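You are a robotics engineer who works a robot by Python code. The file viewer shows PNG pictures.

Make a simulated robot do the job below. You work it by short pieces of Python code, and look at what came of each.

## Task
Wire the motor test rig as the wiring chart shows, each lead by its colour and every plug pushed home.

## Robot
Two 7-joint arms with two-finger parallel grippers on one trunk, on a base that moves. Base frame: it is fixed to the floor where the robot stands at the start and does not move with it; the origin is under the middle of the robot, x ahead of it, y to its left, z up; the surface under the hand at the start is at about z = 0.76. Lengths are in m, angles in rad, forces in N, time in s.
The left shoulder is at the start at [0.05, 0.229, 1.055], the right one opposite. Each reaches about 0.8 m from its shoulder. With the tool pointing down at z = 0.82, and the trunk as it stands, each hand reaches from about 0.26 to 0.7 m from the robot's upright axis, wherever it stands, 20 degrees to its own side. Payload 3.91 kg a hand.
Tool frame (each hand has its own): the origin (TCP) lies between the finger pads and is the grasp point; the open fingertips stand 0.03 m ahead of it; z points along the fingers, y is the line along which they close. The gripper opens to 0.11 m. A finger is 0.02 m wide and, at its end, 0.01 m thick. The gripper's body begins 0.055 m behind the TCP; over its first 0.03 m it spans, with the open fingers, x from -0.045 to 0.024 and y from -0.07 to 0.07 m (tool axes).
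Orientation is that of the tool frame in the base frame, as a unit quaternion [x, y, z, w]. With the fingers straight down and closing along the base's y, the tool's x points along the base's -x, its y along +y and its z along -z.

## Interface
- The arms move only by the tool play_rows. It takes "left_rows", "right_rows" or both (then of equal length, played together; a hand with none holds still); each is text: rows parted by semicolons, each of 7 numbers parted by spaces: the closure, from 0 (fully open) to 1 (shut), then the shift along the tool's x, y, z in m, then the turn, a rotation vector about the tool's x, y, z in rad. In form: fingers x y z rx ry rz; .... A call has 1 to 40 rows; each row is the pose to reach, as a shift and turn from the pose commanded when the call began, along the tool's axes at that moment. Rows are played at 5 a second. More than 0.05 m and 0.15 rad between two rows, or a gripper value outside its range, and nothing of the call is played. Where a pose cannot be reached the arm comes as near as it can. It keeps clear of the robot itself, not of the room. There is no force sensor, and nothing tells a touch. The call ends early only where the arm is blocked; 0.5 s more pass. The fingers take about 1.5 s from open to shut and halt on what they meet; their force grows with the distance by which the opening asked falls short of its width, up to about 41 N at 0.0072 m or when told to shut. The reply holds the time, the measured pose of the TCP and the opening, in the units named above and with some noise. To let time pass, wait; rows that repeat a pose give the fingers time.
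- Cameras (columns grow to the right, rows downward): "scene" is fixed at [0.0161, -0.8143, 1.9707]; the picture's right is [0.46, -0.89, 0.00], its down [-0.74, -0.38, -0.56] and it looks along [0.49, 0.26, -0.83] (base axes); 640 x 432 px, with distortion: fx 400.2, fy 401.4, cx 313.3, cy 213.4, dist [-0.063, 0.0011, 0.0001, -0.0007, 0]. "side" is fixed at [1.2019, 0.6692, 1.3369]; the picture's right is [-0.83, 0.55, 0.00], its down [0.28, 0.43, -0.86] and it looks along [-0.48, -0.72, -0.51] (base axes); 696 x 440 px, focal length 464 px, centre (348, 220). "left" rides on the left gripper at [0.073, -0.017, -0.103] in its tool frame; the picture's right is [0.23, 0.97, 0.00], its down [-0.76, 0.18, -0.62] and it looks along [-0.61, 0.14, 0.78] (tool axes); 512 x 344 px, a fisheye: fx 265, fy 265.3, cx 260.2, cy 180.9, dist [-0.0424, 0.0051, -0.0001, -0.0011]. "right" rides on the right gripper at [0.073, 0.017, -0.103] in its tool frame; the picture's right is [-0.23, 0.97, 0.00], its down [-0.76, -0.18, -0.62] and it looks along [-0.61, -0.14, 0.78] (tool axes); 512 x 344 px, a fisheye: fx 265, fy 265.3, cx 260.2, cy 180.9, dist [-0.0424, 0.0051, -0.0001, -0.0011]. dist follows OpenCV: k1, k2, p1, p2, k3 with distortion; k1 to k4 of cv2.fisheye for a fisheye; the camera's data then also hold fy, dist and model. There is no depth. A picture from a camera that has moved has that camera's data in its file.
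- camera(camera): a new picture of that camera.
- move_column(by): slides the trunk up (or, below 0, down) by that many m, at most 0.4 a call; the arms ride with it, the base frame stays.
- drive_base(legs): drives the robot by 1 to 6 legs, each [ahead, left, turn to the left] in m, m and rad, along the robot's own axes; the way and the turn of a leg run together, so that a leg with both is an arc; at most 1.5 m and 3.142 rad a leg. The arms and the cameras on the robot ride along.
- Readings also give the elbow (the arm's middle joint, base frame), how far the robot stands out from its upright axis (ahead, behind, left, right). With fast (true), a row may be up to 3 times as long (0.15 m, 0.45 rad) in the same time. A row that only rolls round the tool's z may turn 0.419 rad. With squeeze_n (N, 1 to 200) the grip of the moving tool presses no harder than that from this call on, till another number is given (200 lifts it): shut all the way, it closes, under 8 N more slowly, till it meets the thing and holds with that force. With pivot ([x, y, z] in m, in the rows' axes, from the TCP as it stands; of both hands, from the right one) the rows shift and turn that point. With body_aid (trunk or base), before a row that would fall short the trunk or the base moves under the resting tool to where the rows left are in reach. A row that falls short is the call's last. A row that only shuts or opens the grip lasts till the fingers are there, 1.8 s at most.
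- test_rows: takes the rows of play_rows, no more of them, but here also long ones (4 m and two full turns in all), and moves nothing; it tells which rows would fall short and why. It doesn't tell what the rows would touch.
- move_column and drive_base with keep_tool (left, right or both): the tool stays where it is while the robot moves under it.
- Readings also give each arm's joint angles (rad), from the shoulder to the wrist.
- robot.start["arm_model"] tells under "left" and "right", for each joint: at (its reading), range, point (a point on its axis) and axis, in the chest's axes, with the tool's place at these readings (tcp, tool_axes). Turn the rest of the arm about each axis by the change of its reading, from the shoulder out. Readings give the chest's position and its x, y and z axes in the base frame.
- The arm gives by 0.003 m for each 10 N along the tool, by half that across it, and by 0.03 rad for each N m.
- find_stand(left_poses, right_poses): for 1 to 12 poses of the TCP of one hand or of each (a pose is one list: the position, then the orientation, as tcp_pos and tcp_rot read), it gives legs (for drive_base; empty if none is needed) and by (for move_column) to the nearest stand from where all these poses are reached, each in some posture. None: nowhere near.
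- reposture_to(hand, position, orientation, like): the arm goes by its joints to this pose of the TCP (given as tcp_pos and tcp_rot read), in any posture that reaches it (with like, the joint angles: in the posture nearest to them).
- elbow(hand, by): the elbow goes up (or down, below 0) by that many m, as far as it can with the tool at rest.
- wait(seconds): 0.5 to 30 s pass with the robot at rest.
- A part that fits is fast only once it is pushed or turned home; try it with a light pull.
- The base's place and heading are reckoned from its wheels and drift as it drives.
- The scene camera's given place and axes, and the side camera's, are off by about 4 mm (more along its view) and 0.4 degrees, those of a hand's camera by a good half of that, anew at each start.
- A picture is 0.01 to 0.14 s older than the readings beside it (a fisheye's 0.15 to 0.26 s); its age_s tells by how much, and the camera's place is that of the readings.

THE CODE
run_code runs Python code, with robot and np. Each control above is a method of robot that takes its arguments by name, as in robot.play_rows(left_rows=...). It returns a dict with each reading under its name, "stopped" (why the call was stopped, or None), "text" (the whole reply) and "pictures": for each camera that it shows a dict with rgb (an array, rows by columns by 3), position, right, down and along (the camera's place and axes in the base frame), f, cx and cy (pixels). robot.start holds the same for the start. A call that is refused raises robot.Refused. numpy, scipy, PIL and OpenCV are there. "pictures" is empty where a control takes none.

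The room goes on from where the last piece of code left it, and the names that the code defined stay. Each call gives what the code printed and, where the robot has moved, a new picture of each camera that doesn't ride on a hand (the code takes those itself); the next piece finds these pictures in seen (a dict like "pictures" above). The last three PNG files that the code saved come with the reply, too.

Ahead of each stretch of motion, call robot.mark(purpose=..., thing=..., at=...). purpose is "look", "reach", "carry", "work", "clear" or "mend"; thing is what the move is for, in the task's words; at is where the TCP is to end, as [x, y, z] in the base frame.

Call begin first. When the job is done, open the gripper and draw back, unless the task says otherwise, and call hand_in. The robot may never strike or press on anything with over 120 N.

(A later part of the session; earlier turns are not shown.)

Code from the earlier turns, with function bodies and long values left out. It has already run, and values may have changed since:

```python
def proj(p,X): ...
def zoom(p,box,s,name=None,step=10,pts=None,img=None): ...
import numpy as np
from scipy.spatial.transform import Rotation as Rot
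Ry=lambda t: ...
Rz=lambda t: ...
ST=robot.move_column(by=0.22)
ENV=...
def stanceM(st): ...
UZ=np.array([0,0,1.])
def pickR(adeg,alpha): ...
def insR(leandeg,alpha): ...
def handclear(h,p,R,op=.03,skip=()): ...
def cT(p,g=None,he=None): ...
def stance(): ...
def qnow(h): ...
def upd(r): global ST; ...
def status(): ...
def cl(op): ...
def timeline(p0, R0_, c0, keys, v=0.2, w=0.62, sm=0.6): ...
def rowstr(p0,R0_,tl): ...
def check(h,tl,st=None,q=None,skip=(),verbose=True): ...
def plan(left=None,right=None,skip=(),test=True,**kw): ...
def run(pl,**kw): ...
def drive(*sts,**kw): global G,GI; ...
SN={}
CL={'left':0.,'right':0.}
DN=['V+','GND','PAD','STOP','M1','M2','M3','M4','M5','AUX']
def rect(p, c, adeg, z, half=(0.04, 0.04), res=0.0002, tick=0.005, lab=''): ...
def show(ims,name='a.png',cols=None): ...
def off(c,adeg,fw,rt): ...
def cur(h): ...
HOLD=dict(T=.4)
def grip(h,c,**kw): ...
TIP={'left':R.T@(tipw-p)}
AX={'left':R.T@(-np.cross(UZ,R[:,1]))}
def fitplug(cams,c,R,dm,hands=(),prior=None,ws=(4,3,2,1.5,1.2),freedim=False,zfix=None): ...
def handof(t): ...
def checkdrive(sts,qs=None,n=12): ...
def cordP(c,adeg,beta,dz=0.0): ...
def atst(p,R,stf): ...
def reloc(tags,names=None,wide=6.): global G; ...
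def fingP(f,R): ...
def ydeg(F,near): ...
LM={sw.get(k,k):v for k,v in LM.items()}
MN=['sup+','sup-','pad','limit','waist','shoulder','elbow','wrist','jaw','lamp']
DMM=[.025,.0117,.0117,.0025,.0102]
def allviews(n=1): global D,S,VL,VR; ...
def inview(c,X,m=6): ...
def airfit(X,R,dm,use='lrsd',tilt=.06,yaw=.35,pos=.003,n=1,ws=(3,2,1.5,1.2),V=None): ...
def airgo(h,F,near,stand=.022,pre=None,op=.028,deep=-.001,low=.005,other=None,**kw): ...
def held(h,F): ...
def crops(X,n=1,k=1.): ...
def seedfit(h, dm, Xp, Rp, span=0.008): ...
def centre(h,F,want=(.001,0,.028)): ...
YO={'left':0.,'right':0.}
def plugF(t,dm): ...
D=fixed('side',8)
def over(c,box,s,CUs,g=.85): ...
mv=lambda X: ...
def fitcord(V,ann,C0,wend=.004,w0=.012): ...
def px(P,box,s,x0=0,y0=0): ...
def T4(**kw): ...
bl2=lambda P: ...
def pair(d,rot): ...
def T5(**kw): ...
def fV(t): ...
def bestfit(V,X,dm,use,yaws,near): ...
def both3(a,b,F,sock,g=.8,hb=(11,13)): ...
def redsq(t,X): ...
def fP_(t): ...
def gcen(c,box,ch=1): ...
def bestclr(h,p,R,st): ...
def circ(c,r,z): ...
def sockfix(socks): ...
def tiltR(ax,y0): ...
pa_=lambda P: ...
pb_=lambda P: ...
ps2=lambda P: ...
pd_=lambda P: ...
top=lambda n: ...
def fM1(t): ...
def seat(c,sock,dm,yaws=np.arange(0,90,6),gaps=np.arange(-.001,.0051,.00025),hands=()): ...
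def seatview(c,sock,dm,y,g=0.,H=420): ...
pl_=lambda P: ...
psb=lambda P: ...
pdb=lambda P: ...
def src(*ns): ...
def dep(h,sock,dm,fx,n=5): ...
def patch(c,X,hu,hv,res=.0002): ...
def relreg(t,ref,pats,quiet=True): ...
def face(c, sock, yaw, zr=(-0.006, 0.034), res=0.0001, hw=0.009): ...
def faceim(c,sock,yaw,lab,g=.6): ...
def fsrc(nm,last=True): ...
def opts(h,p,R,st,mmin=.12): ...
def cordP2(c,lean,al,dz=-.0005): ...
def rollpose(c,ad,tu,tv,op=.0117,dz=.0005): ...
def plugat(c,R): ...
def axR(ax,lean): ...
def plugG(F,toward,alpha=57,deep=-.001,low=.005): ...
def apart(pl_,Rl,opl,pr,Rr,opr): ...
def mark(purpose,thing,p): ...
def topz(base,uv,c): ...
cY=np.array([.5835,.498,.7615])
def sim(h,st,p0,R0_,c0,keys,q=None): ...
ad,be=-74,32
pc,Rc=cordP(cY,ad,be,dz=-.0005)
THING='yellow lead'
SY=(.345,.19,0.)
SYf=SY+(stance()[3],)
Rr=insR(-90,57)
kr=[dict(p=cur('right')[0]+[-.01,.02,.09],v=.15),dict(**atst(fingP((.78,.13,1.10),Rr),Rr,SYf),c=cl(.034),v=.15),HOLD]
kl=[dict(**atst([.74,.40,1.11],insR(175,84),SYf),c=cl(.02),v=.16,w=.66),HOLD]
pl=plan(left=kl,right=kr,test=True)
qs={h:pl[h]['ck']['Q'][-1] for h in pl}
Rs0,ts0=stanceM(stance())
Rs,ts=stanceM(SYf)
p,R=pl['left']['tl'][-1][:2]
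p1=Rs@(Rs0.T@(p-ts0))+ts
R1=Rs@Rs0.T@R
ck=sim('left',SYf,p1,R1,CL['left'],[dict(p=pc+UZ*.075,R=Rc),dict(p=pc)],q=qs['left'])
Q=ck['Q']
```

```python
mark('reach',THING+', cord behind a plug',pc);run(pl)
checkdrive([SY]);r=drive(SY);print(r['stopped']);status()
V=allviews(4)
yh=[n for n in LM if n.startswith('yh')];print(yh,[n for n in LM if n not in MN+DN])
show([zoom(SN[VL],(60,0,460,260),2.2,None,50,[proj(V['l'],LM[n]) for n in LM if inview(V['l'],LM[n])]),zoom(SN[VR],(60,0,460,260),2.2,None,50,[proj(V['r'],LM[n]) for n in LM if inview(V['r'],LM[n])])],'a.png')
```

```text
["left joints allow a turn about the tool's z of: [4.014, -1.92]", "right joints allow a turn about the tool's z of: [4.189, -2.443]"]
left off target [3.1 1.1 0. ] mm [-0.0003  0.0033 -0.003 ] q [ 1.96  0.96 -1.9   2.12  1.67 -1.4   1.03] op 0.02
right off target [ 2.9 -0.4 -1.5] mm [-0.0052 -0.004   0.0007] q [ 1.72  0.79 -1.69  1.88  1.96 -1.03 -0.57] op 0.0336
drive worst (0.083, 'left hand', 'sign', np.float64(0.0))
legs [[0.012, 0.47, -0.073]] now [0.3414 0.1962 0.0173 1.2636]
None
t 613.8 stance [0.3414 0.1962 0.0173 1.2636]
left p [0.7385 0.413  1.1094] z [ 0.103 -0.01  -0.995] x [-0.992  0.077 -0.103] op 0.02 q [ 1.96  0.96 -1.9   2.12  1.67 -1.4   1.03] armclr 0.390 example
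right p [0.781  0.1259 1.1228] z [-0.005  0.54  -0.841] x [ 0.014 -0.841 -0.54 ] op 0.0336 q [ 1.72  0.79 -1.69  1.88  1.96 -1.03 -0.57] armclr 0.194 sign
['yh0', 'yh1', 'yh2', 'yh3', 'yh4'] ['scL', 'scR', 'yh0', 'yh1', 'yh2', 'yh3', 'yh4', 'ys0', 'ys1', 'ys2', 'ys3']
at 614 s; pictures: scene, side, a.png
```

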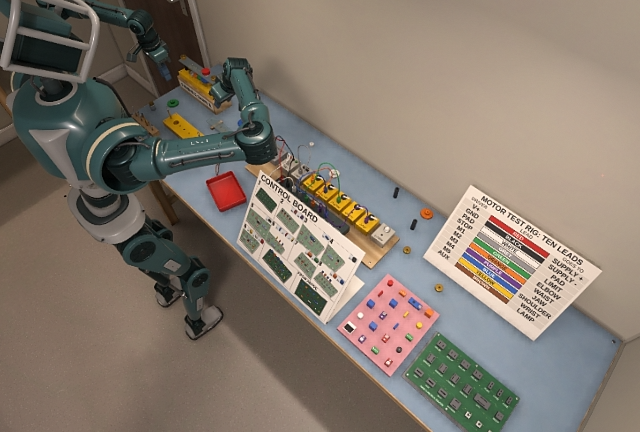

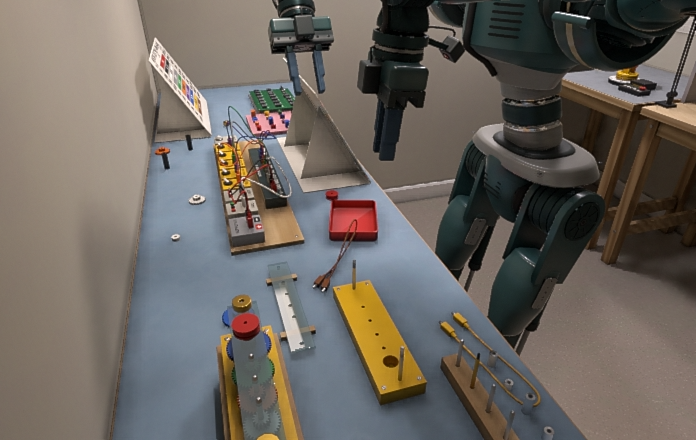

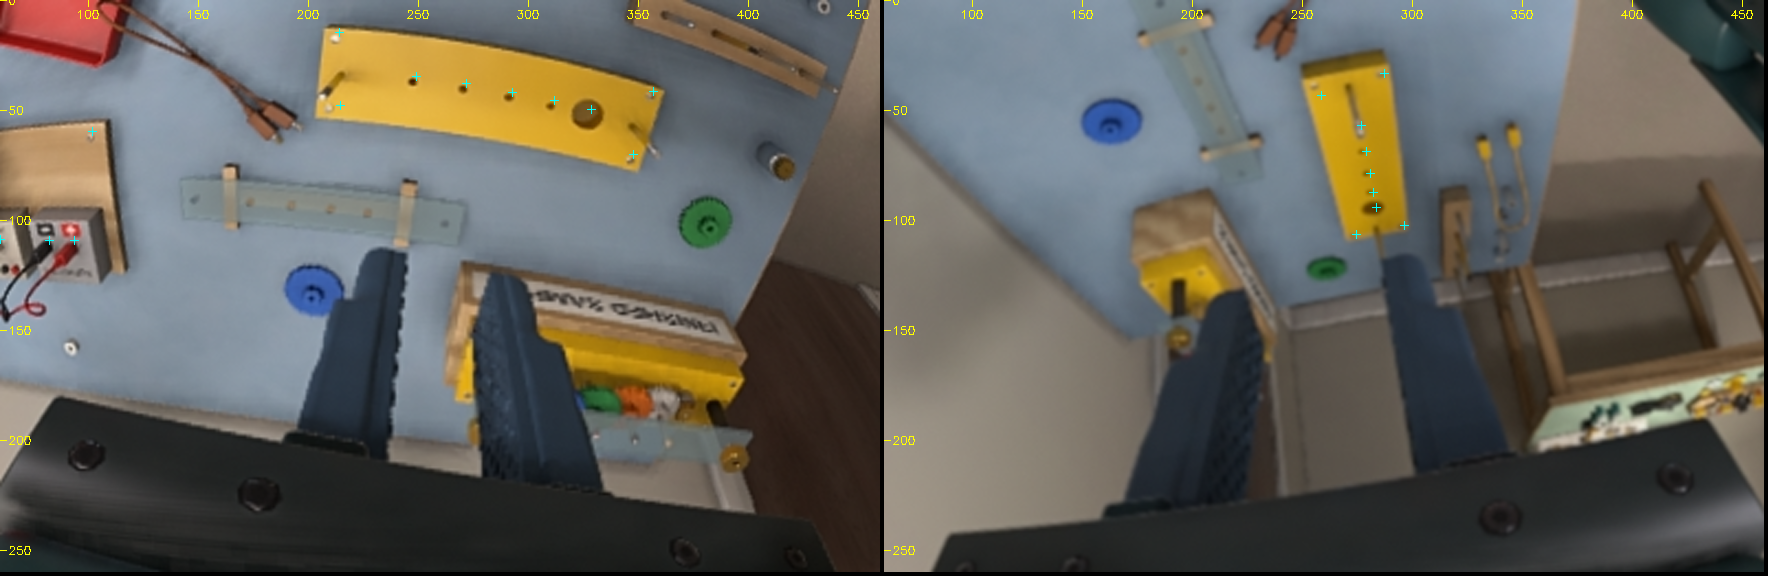

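```python
reloc([VL,VR],yh);VBR=VL
pc,Rc=cordP(cY,ad,be,dz=-.0005)
kl=[dict(p=pc+UZ*.15+[.02,-.02,0],R=Rz(np.radians(-18))@pickR(ad,26),v=.16,w=.66),dict(p=pc+UZ*.065,R=Rc,v=.11,w=.5),HOLD]
pl=plan(left=kl,test=True,skip=('table',))
Q=pl['left']['ck']['Q'];print(Q[::3].round(2))
```

```text
reloc moved [-4.4  2.  -0.5] n 8 res [0.3 0.1 0.3 0.3 0.3 0.4 0.4 0.9]
left rows 22 err 0.0001 arm 0.152 pegs row 19 hand 0.056 pegs row 19 margin 0.19 j3 qend [ 1.39  1.5  -2.37  2.07  1.72 -0.34  1.99]
arms apart 0.212 row 0; tips 0.277..0.481 end 0.481
test: every row is in reach
[[ 1.96  0.96 -1.9   2.12  1.67 -1.39  1.04]
 [ 1.9   1.05 -1.95  2.17  1.67 -1.34  1.29]
 [ 1.83  1.19 -2.01  2.22  1.66 -1.24  1.56]
 [ 1.74  1.35 -2.08  2.25  1.64 -1.1   1.79]
 [ 1.64  1.5  -2.16  2.25  1.62 -0.93  1.97]
 [ 1.51  1.56 -2.27  2.18  1.61 -0.64  2.05]
 [ 1.39  1.5  -2.37  2.07  1.71 -0.34  1.99]
 [ 1.39  1.5  -2.37  2.07  1.72 -0.34  1.99]]
at 614 s; pictures: scene, side
```

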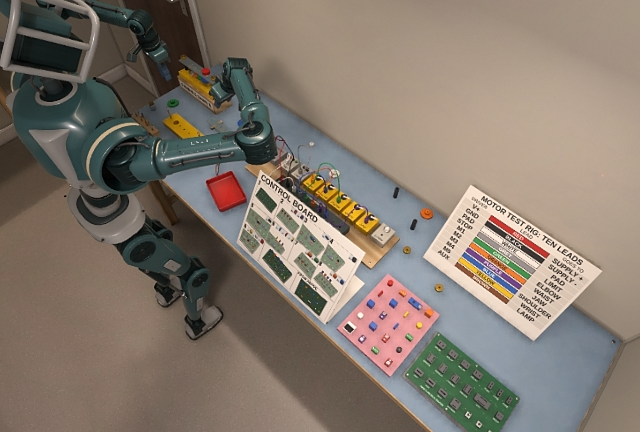

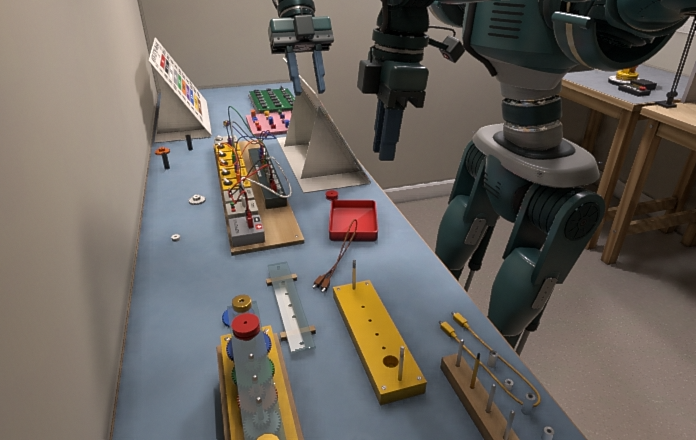

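```python
mark('reach',THING+', cord behind a plug',pc);run(pl)
V=allviews(3)
show([rect(cT(VL),cY,ad,.763,half=(.07,.05),res=.0002),rect(D,cY,ad,.763,half=(.07,.05),res=.0002),zoom(SN[VL],(130,0,400,230),3,None,50)],'a.png')
```

```text
["left joints allow a turn about the tool's z of: [4.887, -1.047]"]
left off target [ 1.5  1.9 -0. ] mm [0.0028 0.0032 0.0015] q [ 1.34  1.52 -2.31  2.07  1.71 -0.36  2.  ] op 0.02
at 618 s; pictures: scene, side, a.png
```

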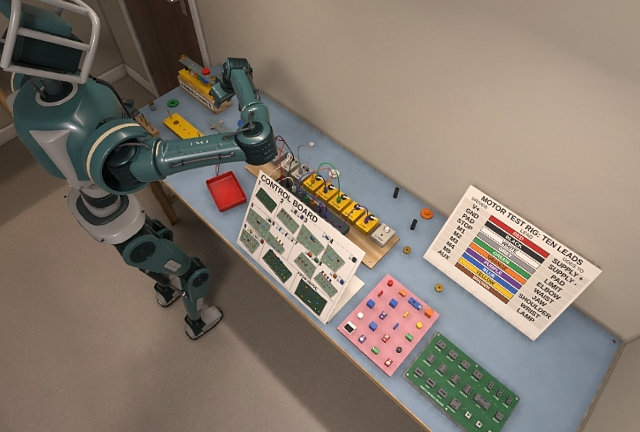

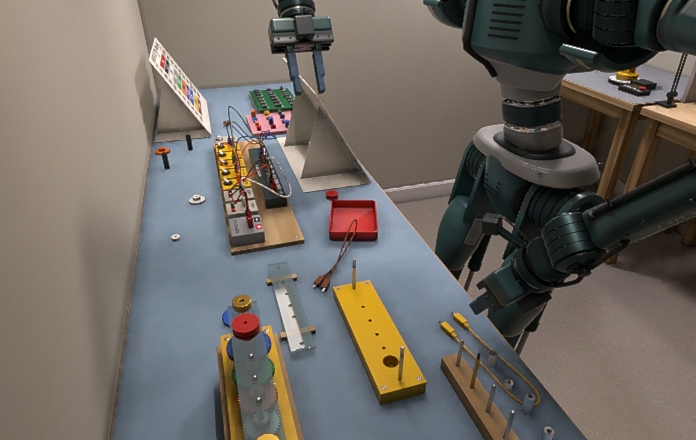

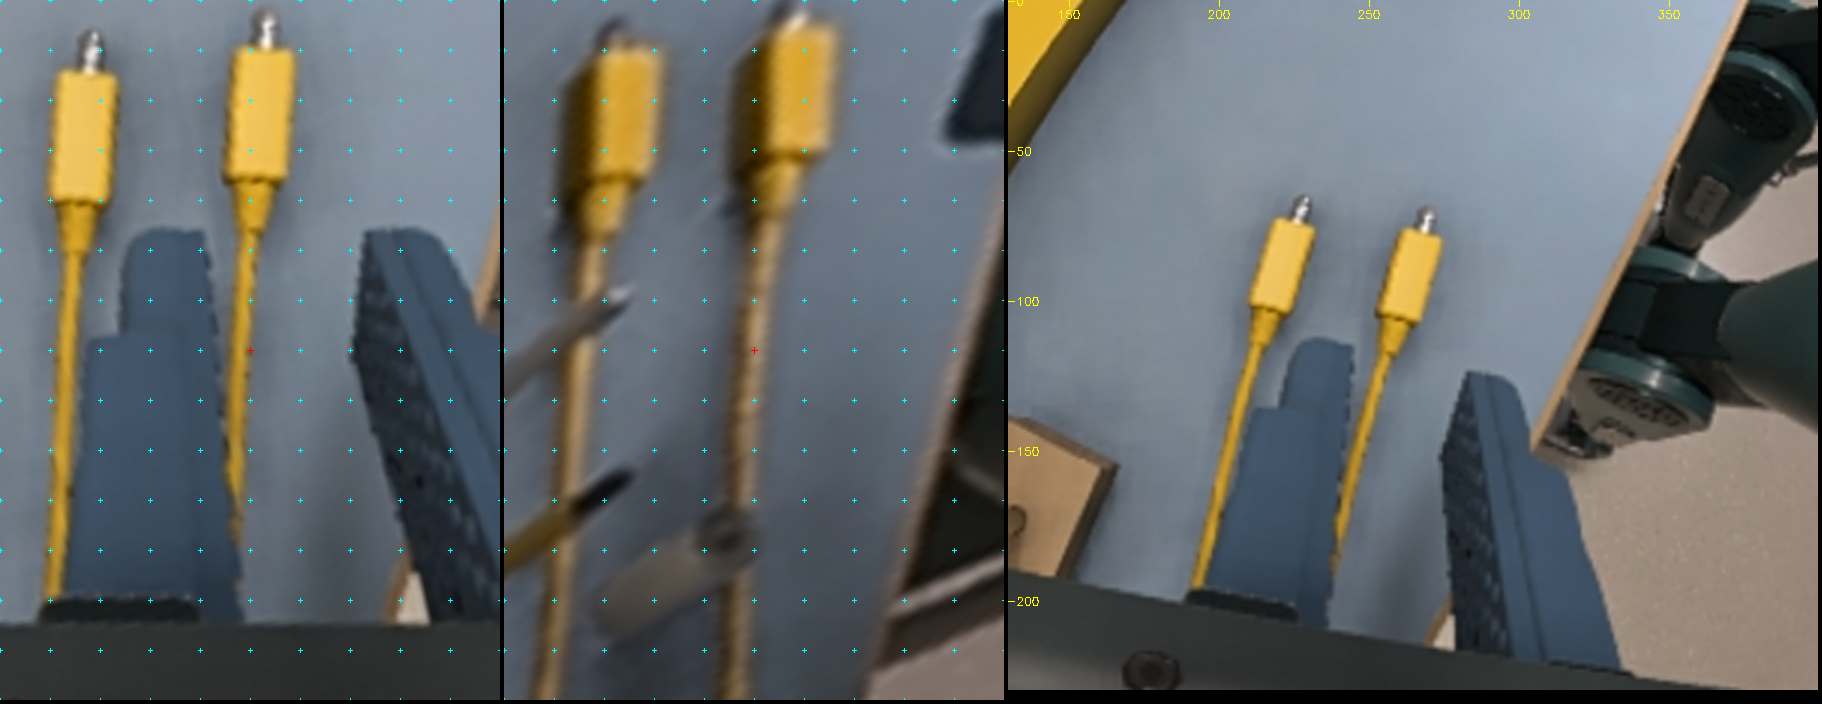

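```python
pc,Rc=cordP(off(cY,ad,0,-2),ad,be,dz=-.0005)
pl=plan(left=[dict(p=pc+UZ*.012,R=Rc,v=.07,c=cl(.015)),dict(p=pc,v=.035),HOLD],skip=('table',),test=False);assert pl['left']['ck']['err']<.002;run(pl)
r=grip('left',1.0)
assert r['left_opening']>.0005
pl=plan(left=[dict(p=pc+[0,.004,.04],v=.06),dict(p=pc+[.012,.025,.115],v=.08),HOLD],skip=('table',),test=False);assert pl['left']['ck']['err']<.002
mark('carry',THING+', peeled up off the spacers',pc+[.03,0,.33]);run(pl)
V=allviews(2)
show([zoom(D,(400,200,600,440),4,None,20),zoom(SN[VL],(130,0,400,230),3,None,50)],'a.png')
```

```text
left rows 11 err 0.0001 arm 0.096 pegs row 7 hand 0.012 pegs row 7 margin 0.24 j3 qend [ 1.08  1.32 -2.23  1.86  2.08 -0.18  1.64]
arms apart 0.385 row 0; tips 0.483..0.520 end 0.520
["left joints allow a turn about the tool's z of: [4.887, -1.92]"]
left off target [-0.4 -1.9 -0.2] mm [-0.0032 -0.0036 -0.0017] q [ 0.98  1.34 -2.12  1.88  1.97 -0.19  1.72] op 0.0155
left opening 0.0015 t 621.1
left rows 14 err 0.0001 arm 0.097 pegs row 0 hand 0.013 pegs row 0 margin 0.40 j4 qend [ 1.25  1.67 -2.03  2.11  1.83 -0.58  1.88]
arms apart 0.391 row 8; tips 0.470..0.519 end 0.470
["left joints allow a turn about the tool's z of: [4.887, -1.047]"]
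left off target [-2.3  0.2  1.6] mm [-0.0009 -0.0001 -0.0002] q [ 1.2   1.68 -1.98  2.12  1.84 -0.58  1.88] op 0.0015
at 624 s; pictures: scene, side, a.png
```

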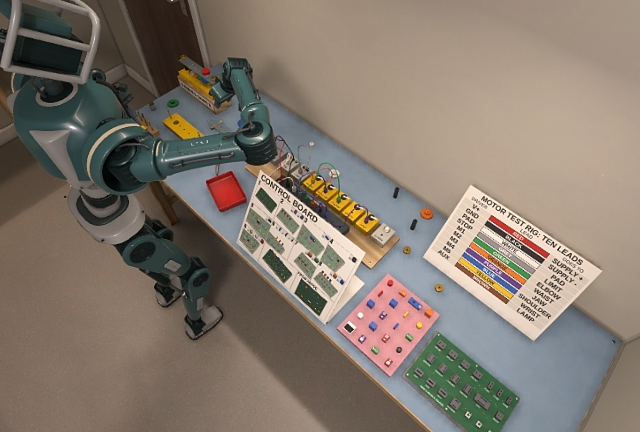

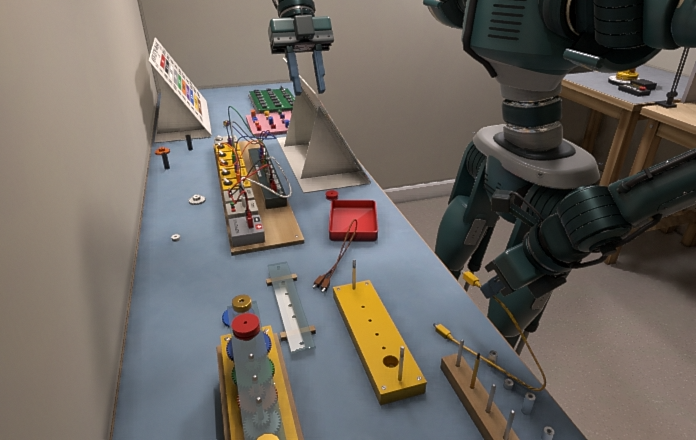

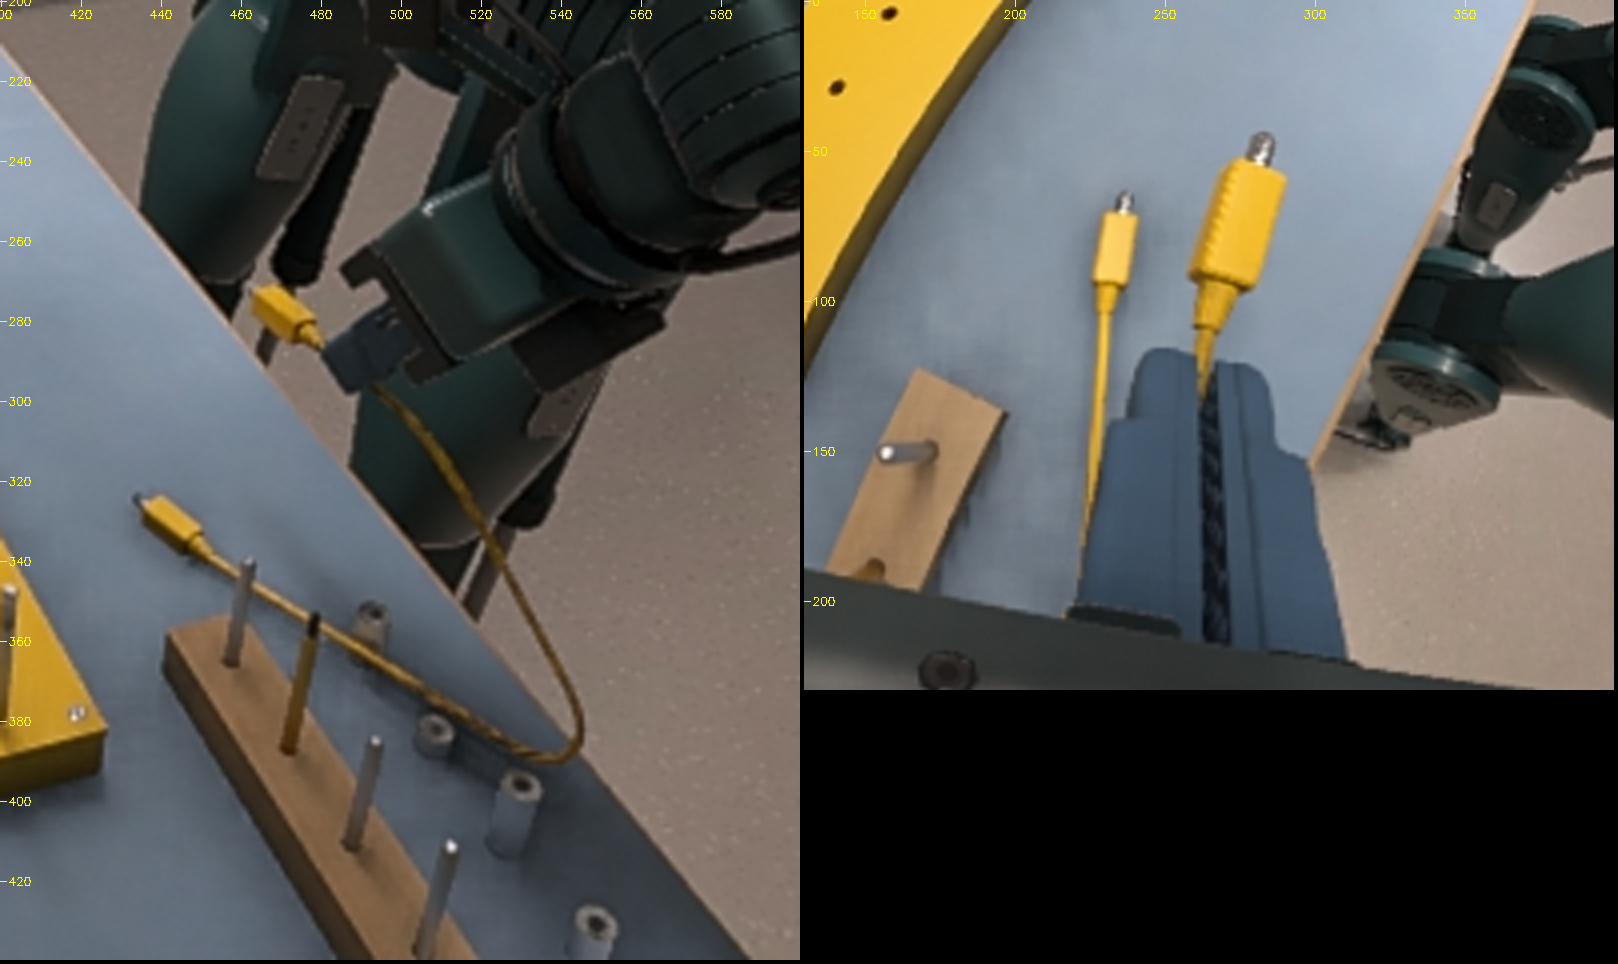

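```python
p,R=cur('left');Rp=insR(90,60);fP=np.array([.78,.30,1.34])
R1=pickR(-80,18)
kl=[dict(p=fingP([.625,.485,.985],R1),R=R1,v=.11),dict(p=fingP([.665,.45,1.11],pickR(-100,10)),R=pickR(-100,10),v=.12),dict(p=fingP([.735,.39,1.24],insR(180,86)),R=insR(180,86),v=.12,w=.66),dict(p=fingP(fP,Rp),R=Rp,v=.1,w=.62),HOLD]
pl=plan(left=kl,test=True,skip=('table',));Q=pl['left']['ck']['Q'];print(Q[::4].round(2))
```

```text
left rows 40 err 0.0001 arm 0.195 pegs row 0 hand 0.077 pegs row 0 margin 0.07 j6 qend [ 1.77  0.56 -0.94  1.47  1.99 -1.85 -0.43]
arms apart 0.231 row 22; tips 0.282..0.469 end 0.292
test: left hand would fall short: row 35, 36, 37, 38, 39, 40 (row 35: joint 5, 7 at its end (1 is at the shoulder); short by 0.005 m and 2.409 rad; another posture of the arm reaches the last pose; with body_aid the robot looks for a place from which the rows are in reach)
[[ 1.2   1.68 -1.97  2.12  1.83 -0.58  1.89]
 [ 1.31  1.67 -1.77  2.31  1.58 -0.93  2.3 ]
 [ 1.5   1.5  -1.56  2.35  1.69 -1.33  2.42]
 [ 1.67  1.25 -1.42  2.23  1.86 -1.62  2.33]
 [ 1.76  1.05 -1.36  2.1   1.91 -1.77  1.92]
 [ 1.83  0.88 -1.3   1.97  1.9  -1.9   1.45]
 [ 1.85  0.77 -1.22  1.86  1.87 -1.92  0.96]
 [ 1.82  0.74 -1.11  1.78  1.89 -1.85  0.48]
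 [ 1.79  0.67 -1.02  1.64  1.94 -1.82 -0.01]
 [ 1.77  0.57 -0.94  1.47  1.99 -1.85 -0.43]]
at 624 s; pictures: scene, side
```

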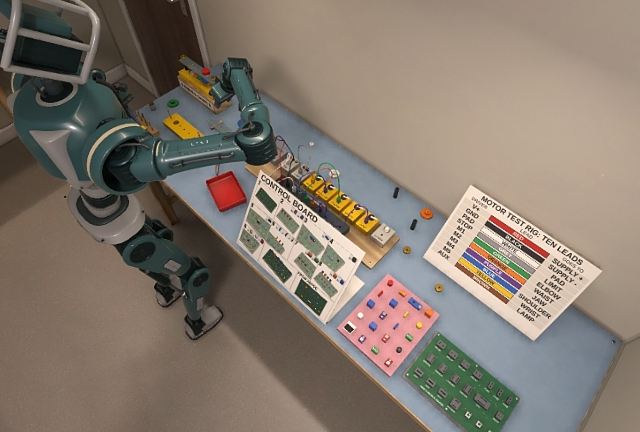

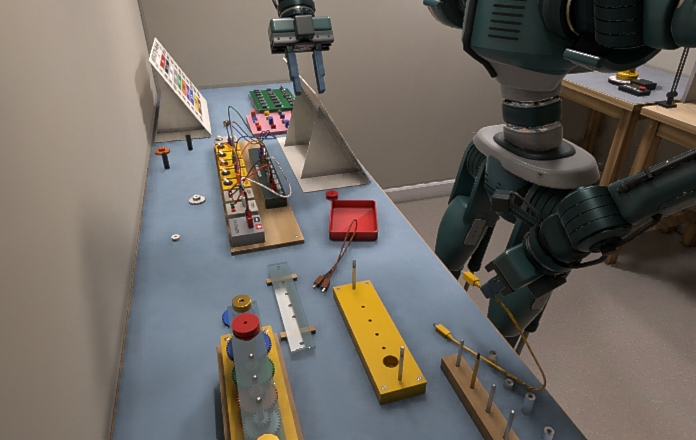

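```python
def run(pl,k=None,**kw):
    n=len(pl['left']['tl']);k=k or int(np.ceil(n/40));cuts=[int(round(n*i/k)) for i in range(k+1)] if np.isscalar(k) else [0]+list(k)+[n]
    for a,b in zip(cuts[:-1],cuts[1:]):
        args={h+'_rows':rowstr(*((d['p0'],d['R0']) if a==0 else d['tl'][a-1][:2]),d['tl'][a:b]) for h,d in pl.items() if d['on']}
        r=upd(robot.play_rows(**args,**kw))
        for h,d in pl.items(): CL[h]=d['tl'][b-1][2]
        if r['stopped']: print('STOPPED',r['stopped'],r['text']);break
    for h,d in pl.items():
        if d['on']:
            p,R=cur(h);print(h,'off target',((p-d['tl'][-1][0])*1000).round(1),'mm',Rot.from_matrix(R@d['tl'][-1][1].T).as_rotvec().round(4),'q',qnow(h).round(2),'op',ST[h+'_opening'])
    return r
R1=pickR(-82,20);R2=Ry(np.radians(-10))@pickR(-105,12);R3=insR(180,72)
k1=[dict(p=fingP([.625,.485,.985],R1),R=R1,v=.11),dict(p=fingP([.67,.45,1.125],R2),R=R2,v=.12),HOLD]
k2=[dict(p=fingP([.745,.39,1.245],R3),R=R3,v=.12,w=.66),dict(p=fingP(fP,Rp),R=Rp,v=.1,w=.62),HOLD]
pl=plan(left=k1[:-1]+k2,test=False,skip=('table',));Q=pl['left']['ck']['Q'];print(Q[::4].round(2))
pl=plan(left=k1,test=True,skip=('table',))
mark('carry',THING+', up between the hands',fingP(fP,Rp));run(pl)
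V=allviews(1)
show([zoom(D,(360,100,600,440),3,None,20),zoom(SN[VR],(180,0,450,230),3,None,50)],'a.png')
```

```text
left rows 40 err 0.0001 arm 0.195 pegs row 0 hand 0.077 pegs row 0 margin 0.14 j4 qend [ 1.81  0.58 -1.01  1.47  2.03 -1.81 -0.45]
arms apart 0.233 row 37; tips 0.282..0.469 end 0.292
[[ 1.2   1.68 -1.98  2.12  1.83 -0.58  1.89]
 [ 1.31  1.68 -1.77  2.29  1.62 -0.92  2.23]
 [ 1.49  1.55 -1.56  2.37  1.68 -1.27  2.33]
 [ 1.68  1.36 -1.4   2.32  1.8  -1.52  2.26]
 [ 1.78  1.13 -1.34  2.22  1.81 -1.69  1.92]
 [ 1.86  0.94 -1.3   2.11  1.77 -1.8   1.48]
 [ 1.89  0.85 -1.24  2.01  1.75 -1.79  0.99]
 [ 1.85  0.81 -1.14  1.88  1.83 -1.71  0.47]
 [ 1.81  0.71 -1.06  1.68  1.95 -1.73 -0.05]
 [ 1.8   0.59 -1.01  1.47  2.03 -1.81 -0.45]]
left rows 17 err 0.0001 arm 0.195 pegs row 0 hand 0.077 pegs row 0 margin 0.14 j4 qend [ 1.69  1.35 -1.39  2.32  1.81 -1.53  2.27]
arms apart 0.271 row 14; tips 0.329..0.469 end 0.329
test: every row is in reach
left off target [ 2.2 -1.1 -0.9] mm [ 0.0032 -0.0012  0.0029] q [ 1.62  1.34 -1.33  2.32  1.79 -1.54  2.28] op 0.0015
at 628 s; pictures: scene, side, a.png
```

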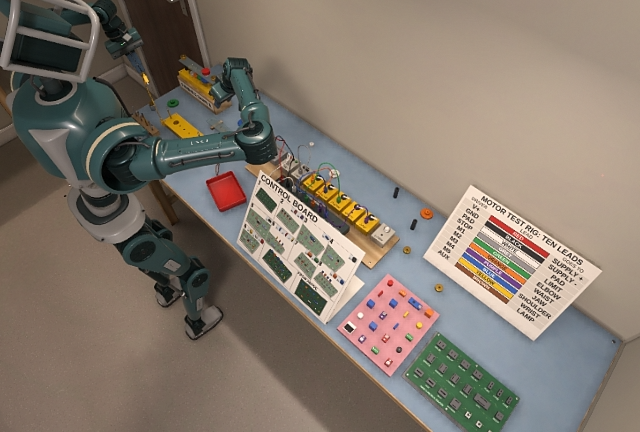

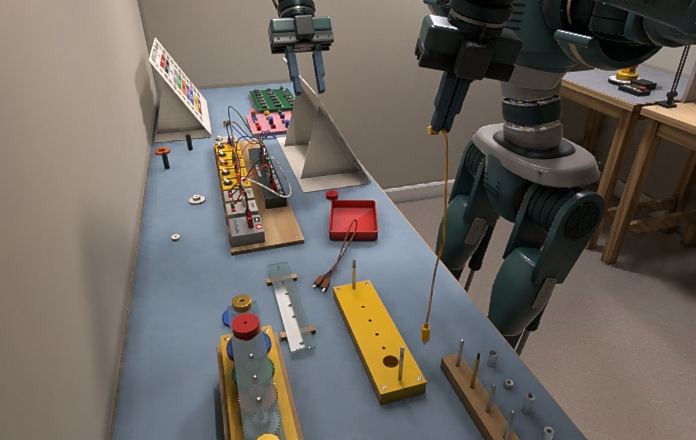

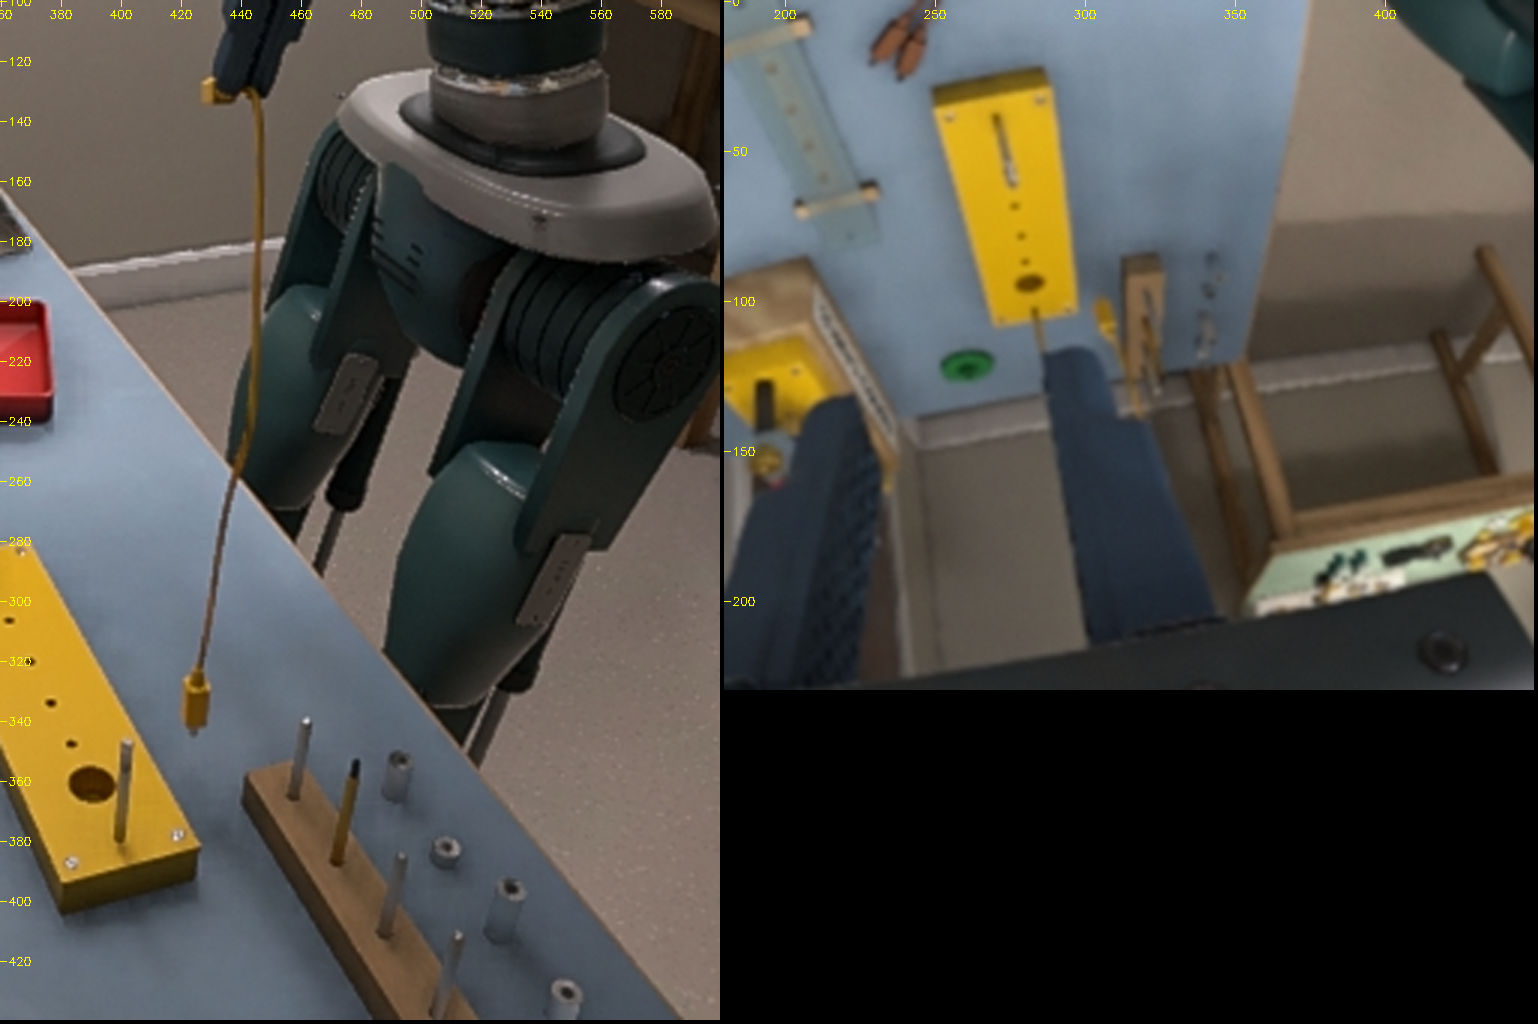

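```python
kr=[dict(T=2.5),dict(p=fingP((.78,.165,1.10),Rr),R=Rr,v=.04)]
pl=plan(left=k2,right=kr,test=True);assert max(pl[x]['ck']['err'] for x in pl)<.002
run(pl)
r=upd(robot.wait(seconds=1.))
V=crops(fP+[0,-.04,-.28],k=1.6)
```

```text
left rows 28 err 0.0002 arm 0.329 wall row 25 hand 0.312 wall row 25 margin 0.16 j6 qend [ 1.77  0.58 -0.96  1.48  2.   -1.83 -0.43]
right rows 28 err 0.0001 arm 0.195 sign row 15 hand 0.155 sign row 0 margin 0.62 j4 qend [ 1.72  0.73 -1.69  1.87  1.94 -1.   -0.52]
arms apart 0.215 row 25; tips 0.266..0.327 end 0.278
test: every row is in reach
left off target [-0.6 -0.7 -1.5] mm [-0.0022  0.0036 -0.0016] q [ 1.79  0.58 -0.99  1.48  2.02 -1.82 -0.44] op 0.0015
right off target [ 0.5  0.4 -0.1] mm [-0.0003  0.0027  0.0057] q [ 1.72  0.72 -1.68  1.85  1.95 -1.02 -0.52] op 0.0336
at 638 s; pictures: scene, side, a.png
```

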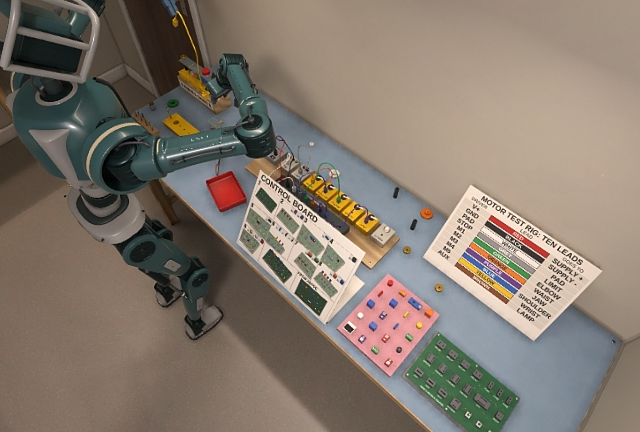

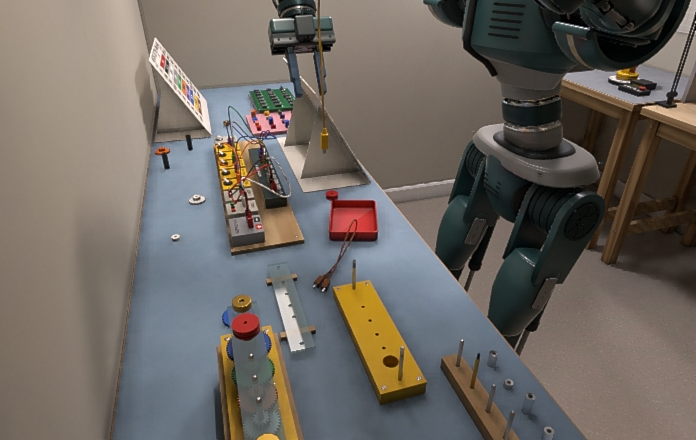

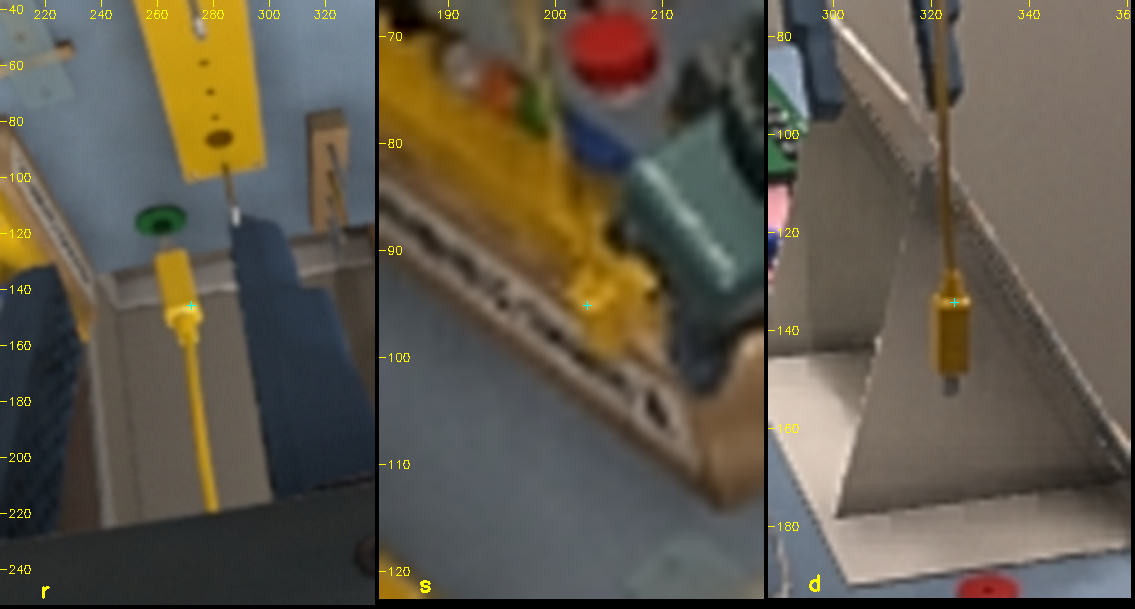

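```python
V0=V;V=allviews(3)
X=T5(r=(267,138.5),d=(323.8,141.5))
F=bestfit(V,X,DMM,'rd',(-135,-120,-105,-90,-75,-60),-90);print(ydeg(F,-90))
```

```text
[0.7835 0.2644 1.0491] [[0.6, 0.0], [-0.3, 0.1]]
-96.2 0.24 26 | -95.5 0.23 25 | -95.2 0.24 25 | -93.5 0.24 26 | -92.5 0.22 26 | -92.2 0.22 26 | 
c [0.7816 0.2596 1.0497] tip [0.7827 0.2584 1.027 ] ax [ 0.049 -0.052 -0.997] y [-0.042 -0.998  0.05 ] sd [0.1  0.31 0.17] [0.019 0.011 0.019] dm [25.  11.7 11.7  2.5 10.2] rms 0.25 n 27
{'r': 15, 'd': 12}
-92.42981483406005
at 638 s; pictures: a.png
```

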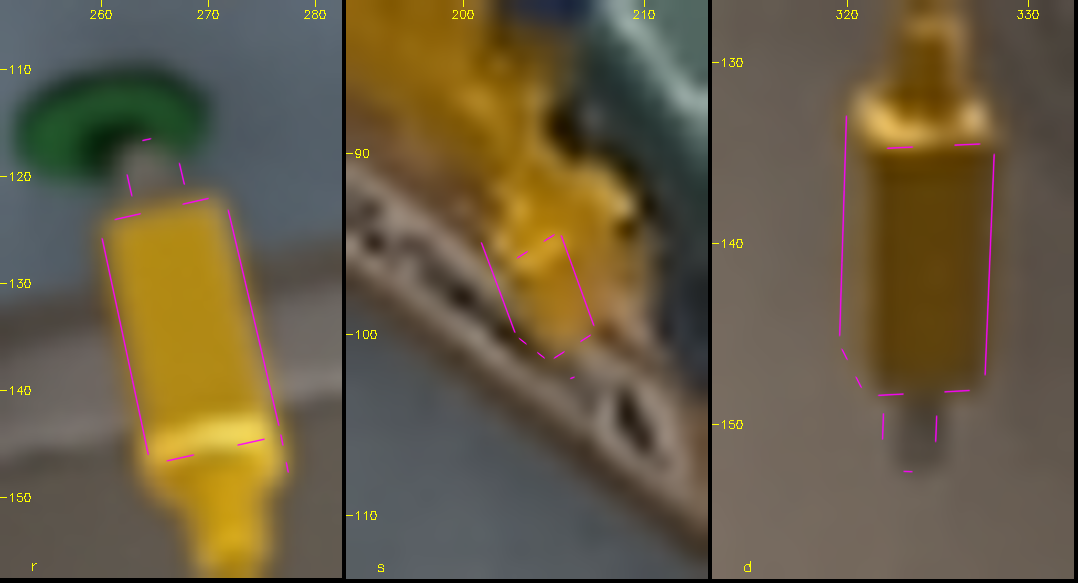

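```python
import time
for i in range(4):
    V=allviews(1);F_=fitplug([V['r'],V['d']],F['c'],F['R'],DMM,[handof(VL),handof(VR)],prior=[.004]*3+[.06,.06,.2],ws=(4,3,2,1.5,1.2));print(F_['c'].round(4),F_['ax'].round(2),round(ydeg(F_,-90),1),round(F_['rms'],2),ST['clock'],V['r'].get('age_s'))
F=airfit(F_['c'],F_['R'],DMM,'rd',n=3,ws=(2.5,1.8,1.3));print(ydeg(F,-90))
```

```text
[0.7817 0.2597 1.0497] [ 0.04 -0.05 -1.  ] -92.7 0.23 637.2 0.191
[0.7818 0.2598 1.0497] [ 0.04 -0.05 -1.  ] -92.0 0.21 637.2 0.191
[0.7817 0.2597 1.0497] [ 0.05 -0.05 -1.  ] -92.8 0.24 637.2 0.191
[0.7817 0.2597 1.0496] [ 0.04 -0.05 -1.  ] -91.6 0.22 637.2 0.191
c [0.7816 0.2596 1.0497] tip [0.7825 0.2584 1.027 ] ax [ 0.037 -0.052 -0.998] y [-0.023 -0.998  0.051] sd [0.12 0.32 0.17] [0.019 0.01  0.025] dm [25.  11.7 11.7  2.5 10.2] rms 0.25 n 26
{'r': 14, 'd': 12}
-91.29696513034271
at 638 s; pictures: a.png
```

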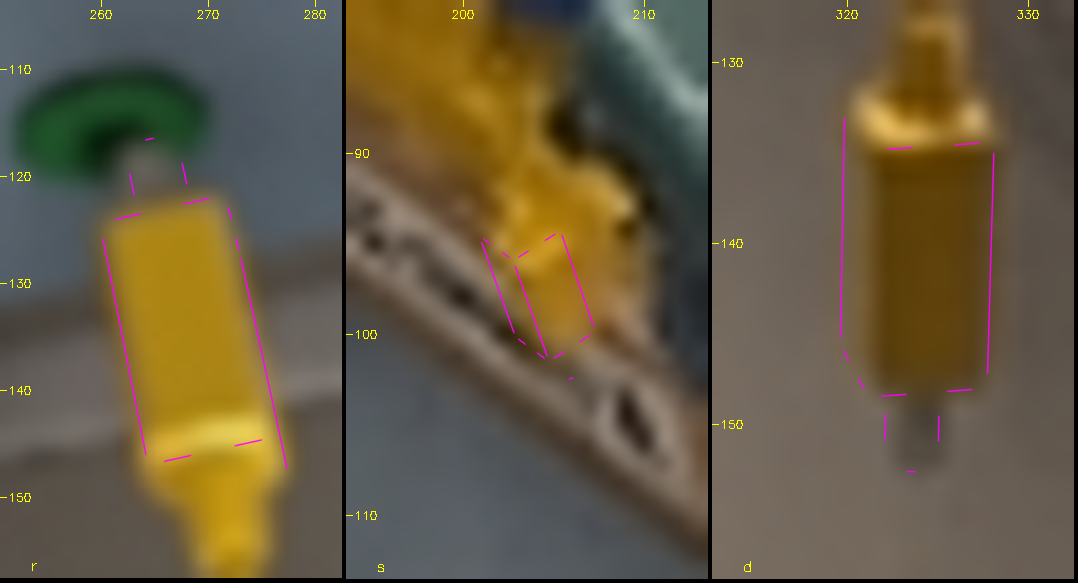

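```python
airgo('right',F,-90,stand=.025,deep=0,low=.006,alpha=60)
V=allviews(3);Xs=seedfit('right',DMM,F['c'],F['R'])
F2=airfit(Xs,F['R'],DMM,'rd',V=V,pos=.004,yaw=.15);held('right',F2);print(ydeg(F2,-90))
```

```text
lean -91.3
right rows 12 err 0.0002 arm 0.183 sign row 8 hand 0.170 sign row 0 margin 0.66 j4 qend [ 1.69  0.38 -1.78  1.7   1.79 -0.94 -0.28]
arms apart 0.133 row 8; tips 0.277..0.297 end 0.294
right off target [-0.2 -1.6  1.7] mm [-0.0017 -0.0065 -0.0003] q [ 1.7   0.38 -1.78  1.71  1.79 -0.94 -0.28] op 0.0285
want centre [-0.0008  0.      0.0287]
c [0.7788 0.2642 1.0501] tip [0.7798 0.2621 1.0275] ax [ 0.041 -0.094 -0.995] y [-0.066 -0.994  0.091] sd [0.07 0.26 0.19] [0.02  0.008 0.013] dm [25.  11.7 11.7  2.5 10.2] rms 0.24 n 29
{'r': 15, 'd': 14}
right TIP [0.0064 0.0021 0.0518] AX [ 0.535 -0.036  0.844] centre [-0.0057  0.0029  0.0326]
-93.77275481425605
at 641 s; pictures: scene, side, a.png
```

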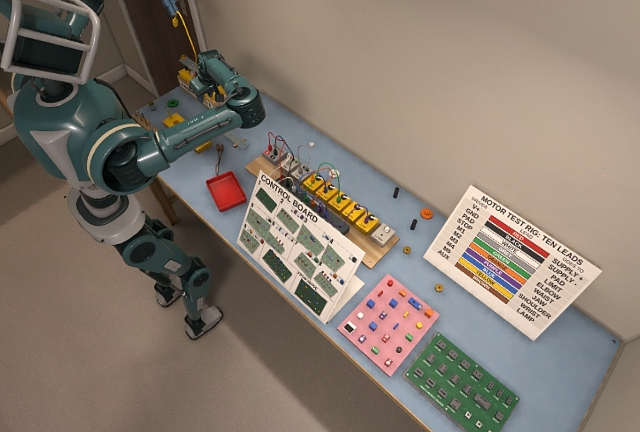

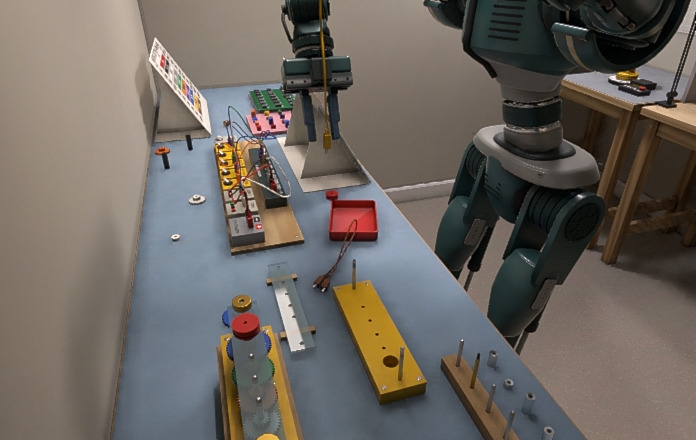

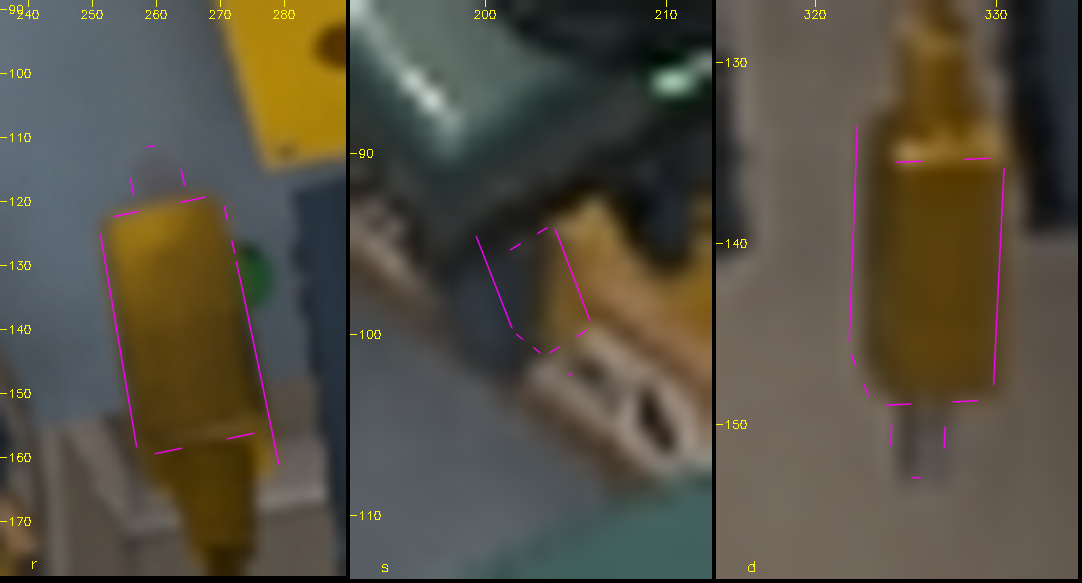

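```python
V=allviews(3);Xs=seedfit('right',DMM,F2['c'],F2['R'],span=.004)
F2=airfit(Xs,F2['R'],DMM,'rd',V=V,pos=.004,yaw=.15);held('right',F2);print(ydeg(F2,-90))
```

```text
c [0.7787 0.2642 1.0501] tip [0.7792 0.2619 1.0276] ax [ 0.023 -0.103 -0.994] y [-0.044 -0.994  0.102] sd [0.11 0.25 0.18] [0.019 0.008 0.022] dm [25.  11.7 11.7  2.5 10.2] rms 0.22 n 28
{'r': 14, 'd': 14}
right TIP [0.0066 0.0026 0.0517] AX [ 0.543 -0.019  0.839] centre [-0.0057  0.003   0.0326]
-92.55960812244147
at 641 s; pictures: a.png
```

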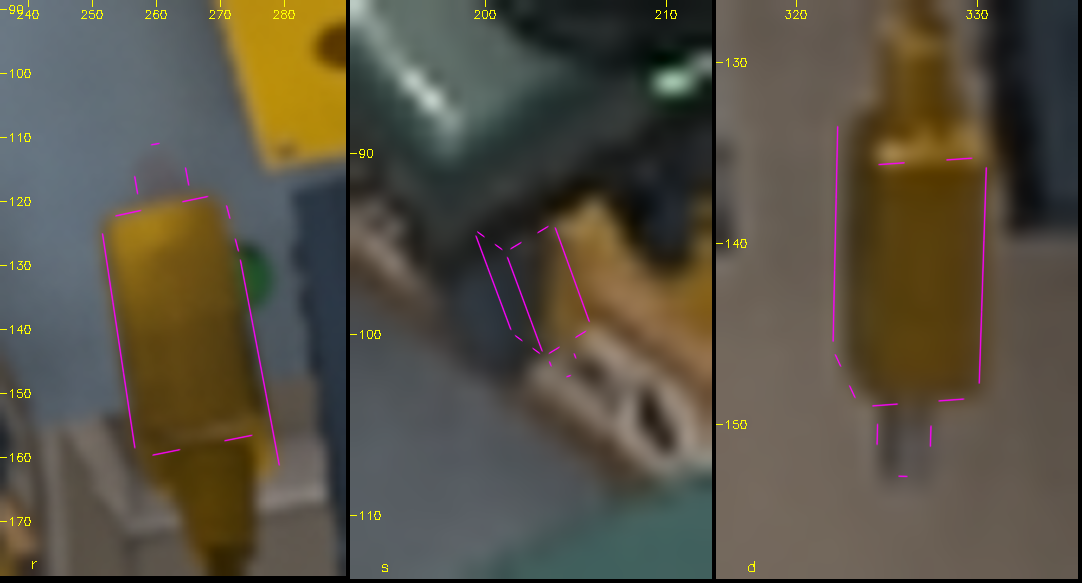

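```python
centre('right',F2,want=(-.0005,0,.028))
r=grip('right',1.0);YO['right']=0
t_=AX['right'].copy();t_[1]=0;t_/=np.linalg.norm(t_);TIP['right']=np.array([-.0005,0,.028])+t_*.0227;AX['right']=t_
V=allviews(4);F0=plugF(VR,DMM);Xs=seedfit('right',DMM,F0['c'],F0['R'],span=.002)
F=airfit(Xs,F0['R'],DMM,'rd',V=V,tilt=.05,yaw=.01,pos=.003,ws=(3,2,1.5,1.2));held('right',F)
```

```text
shift [-2.9  6.8 -1.8]
right moved [-3.8  7.8 -3.2] asked [-2.9  6.8 -1.8] op 0.0193 t 642.1
right opening 0.0108 t 642.8
c [0.7777 0.2718 1.0491] tip [0.7773 0.2705 1.0264] ax [-0.015 -0.056 -0.998] y [ 0.036  0.998 -0.057] sd [0.14 0.28 0.18] [0.035 0.015 0.01 ] dm [25.  11.7 11.7  2.5 10.2] rms 0.27 n 17
{'r': 6, 'd': 11}
right TIP [0.0049 0.0008 0.0501] AX [0.503 0.019 0.864] centre [-0.0065  0.0004  0.0305]
at 643 s; pictures: scene, side, a.png
```

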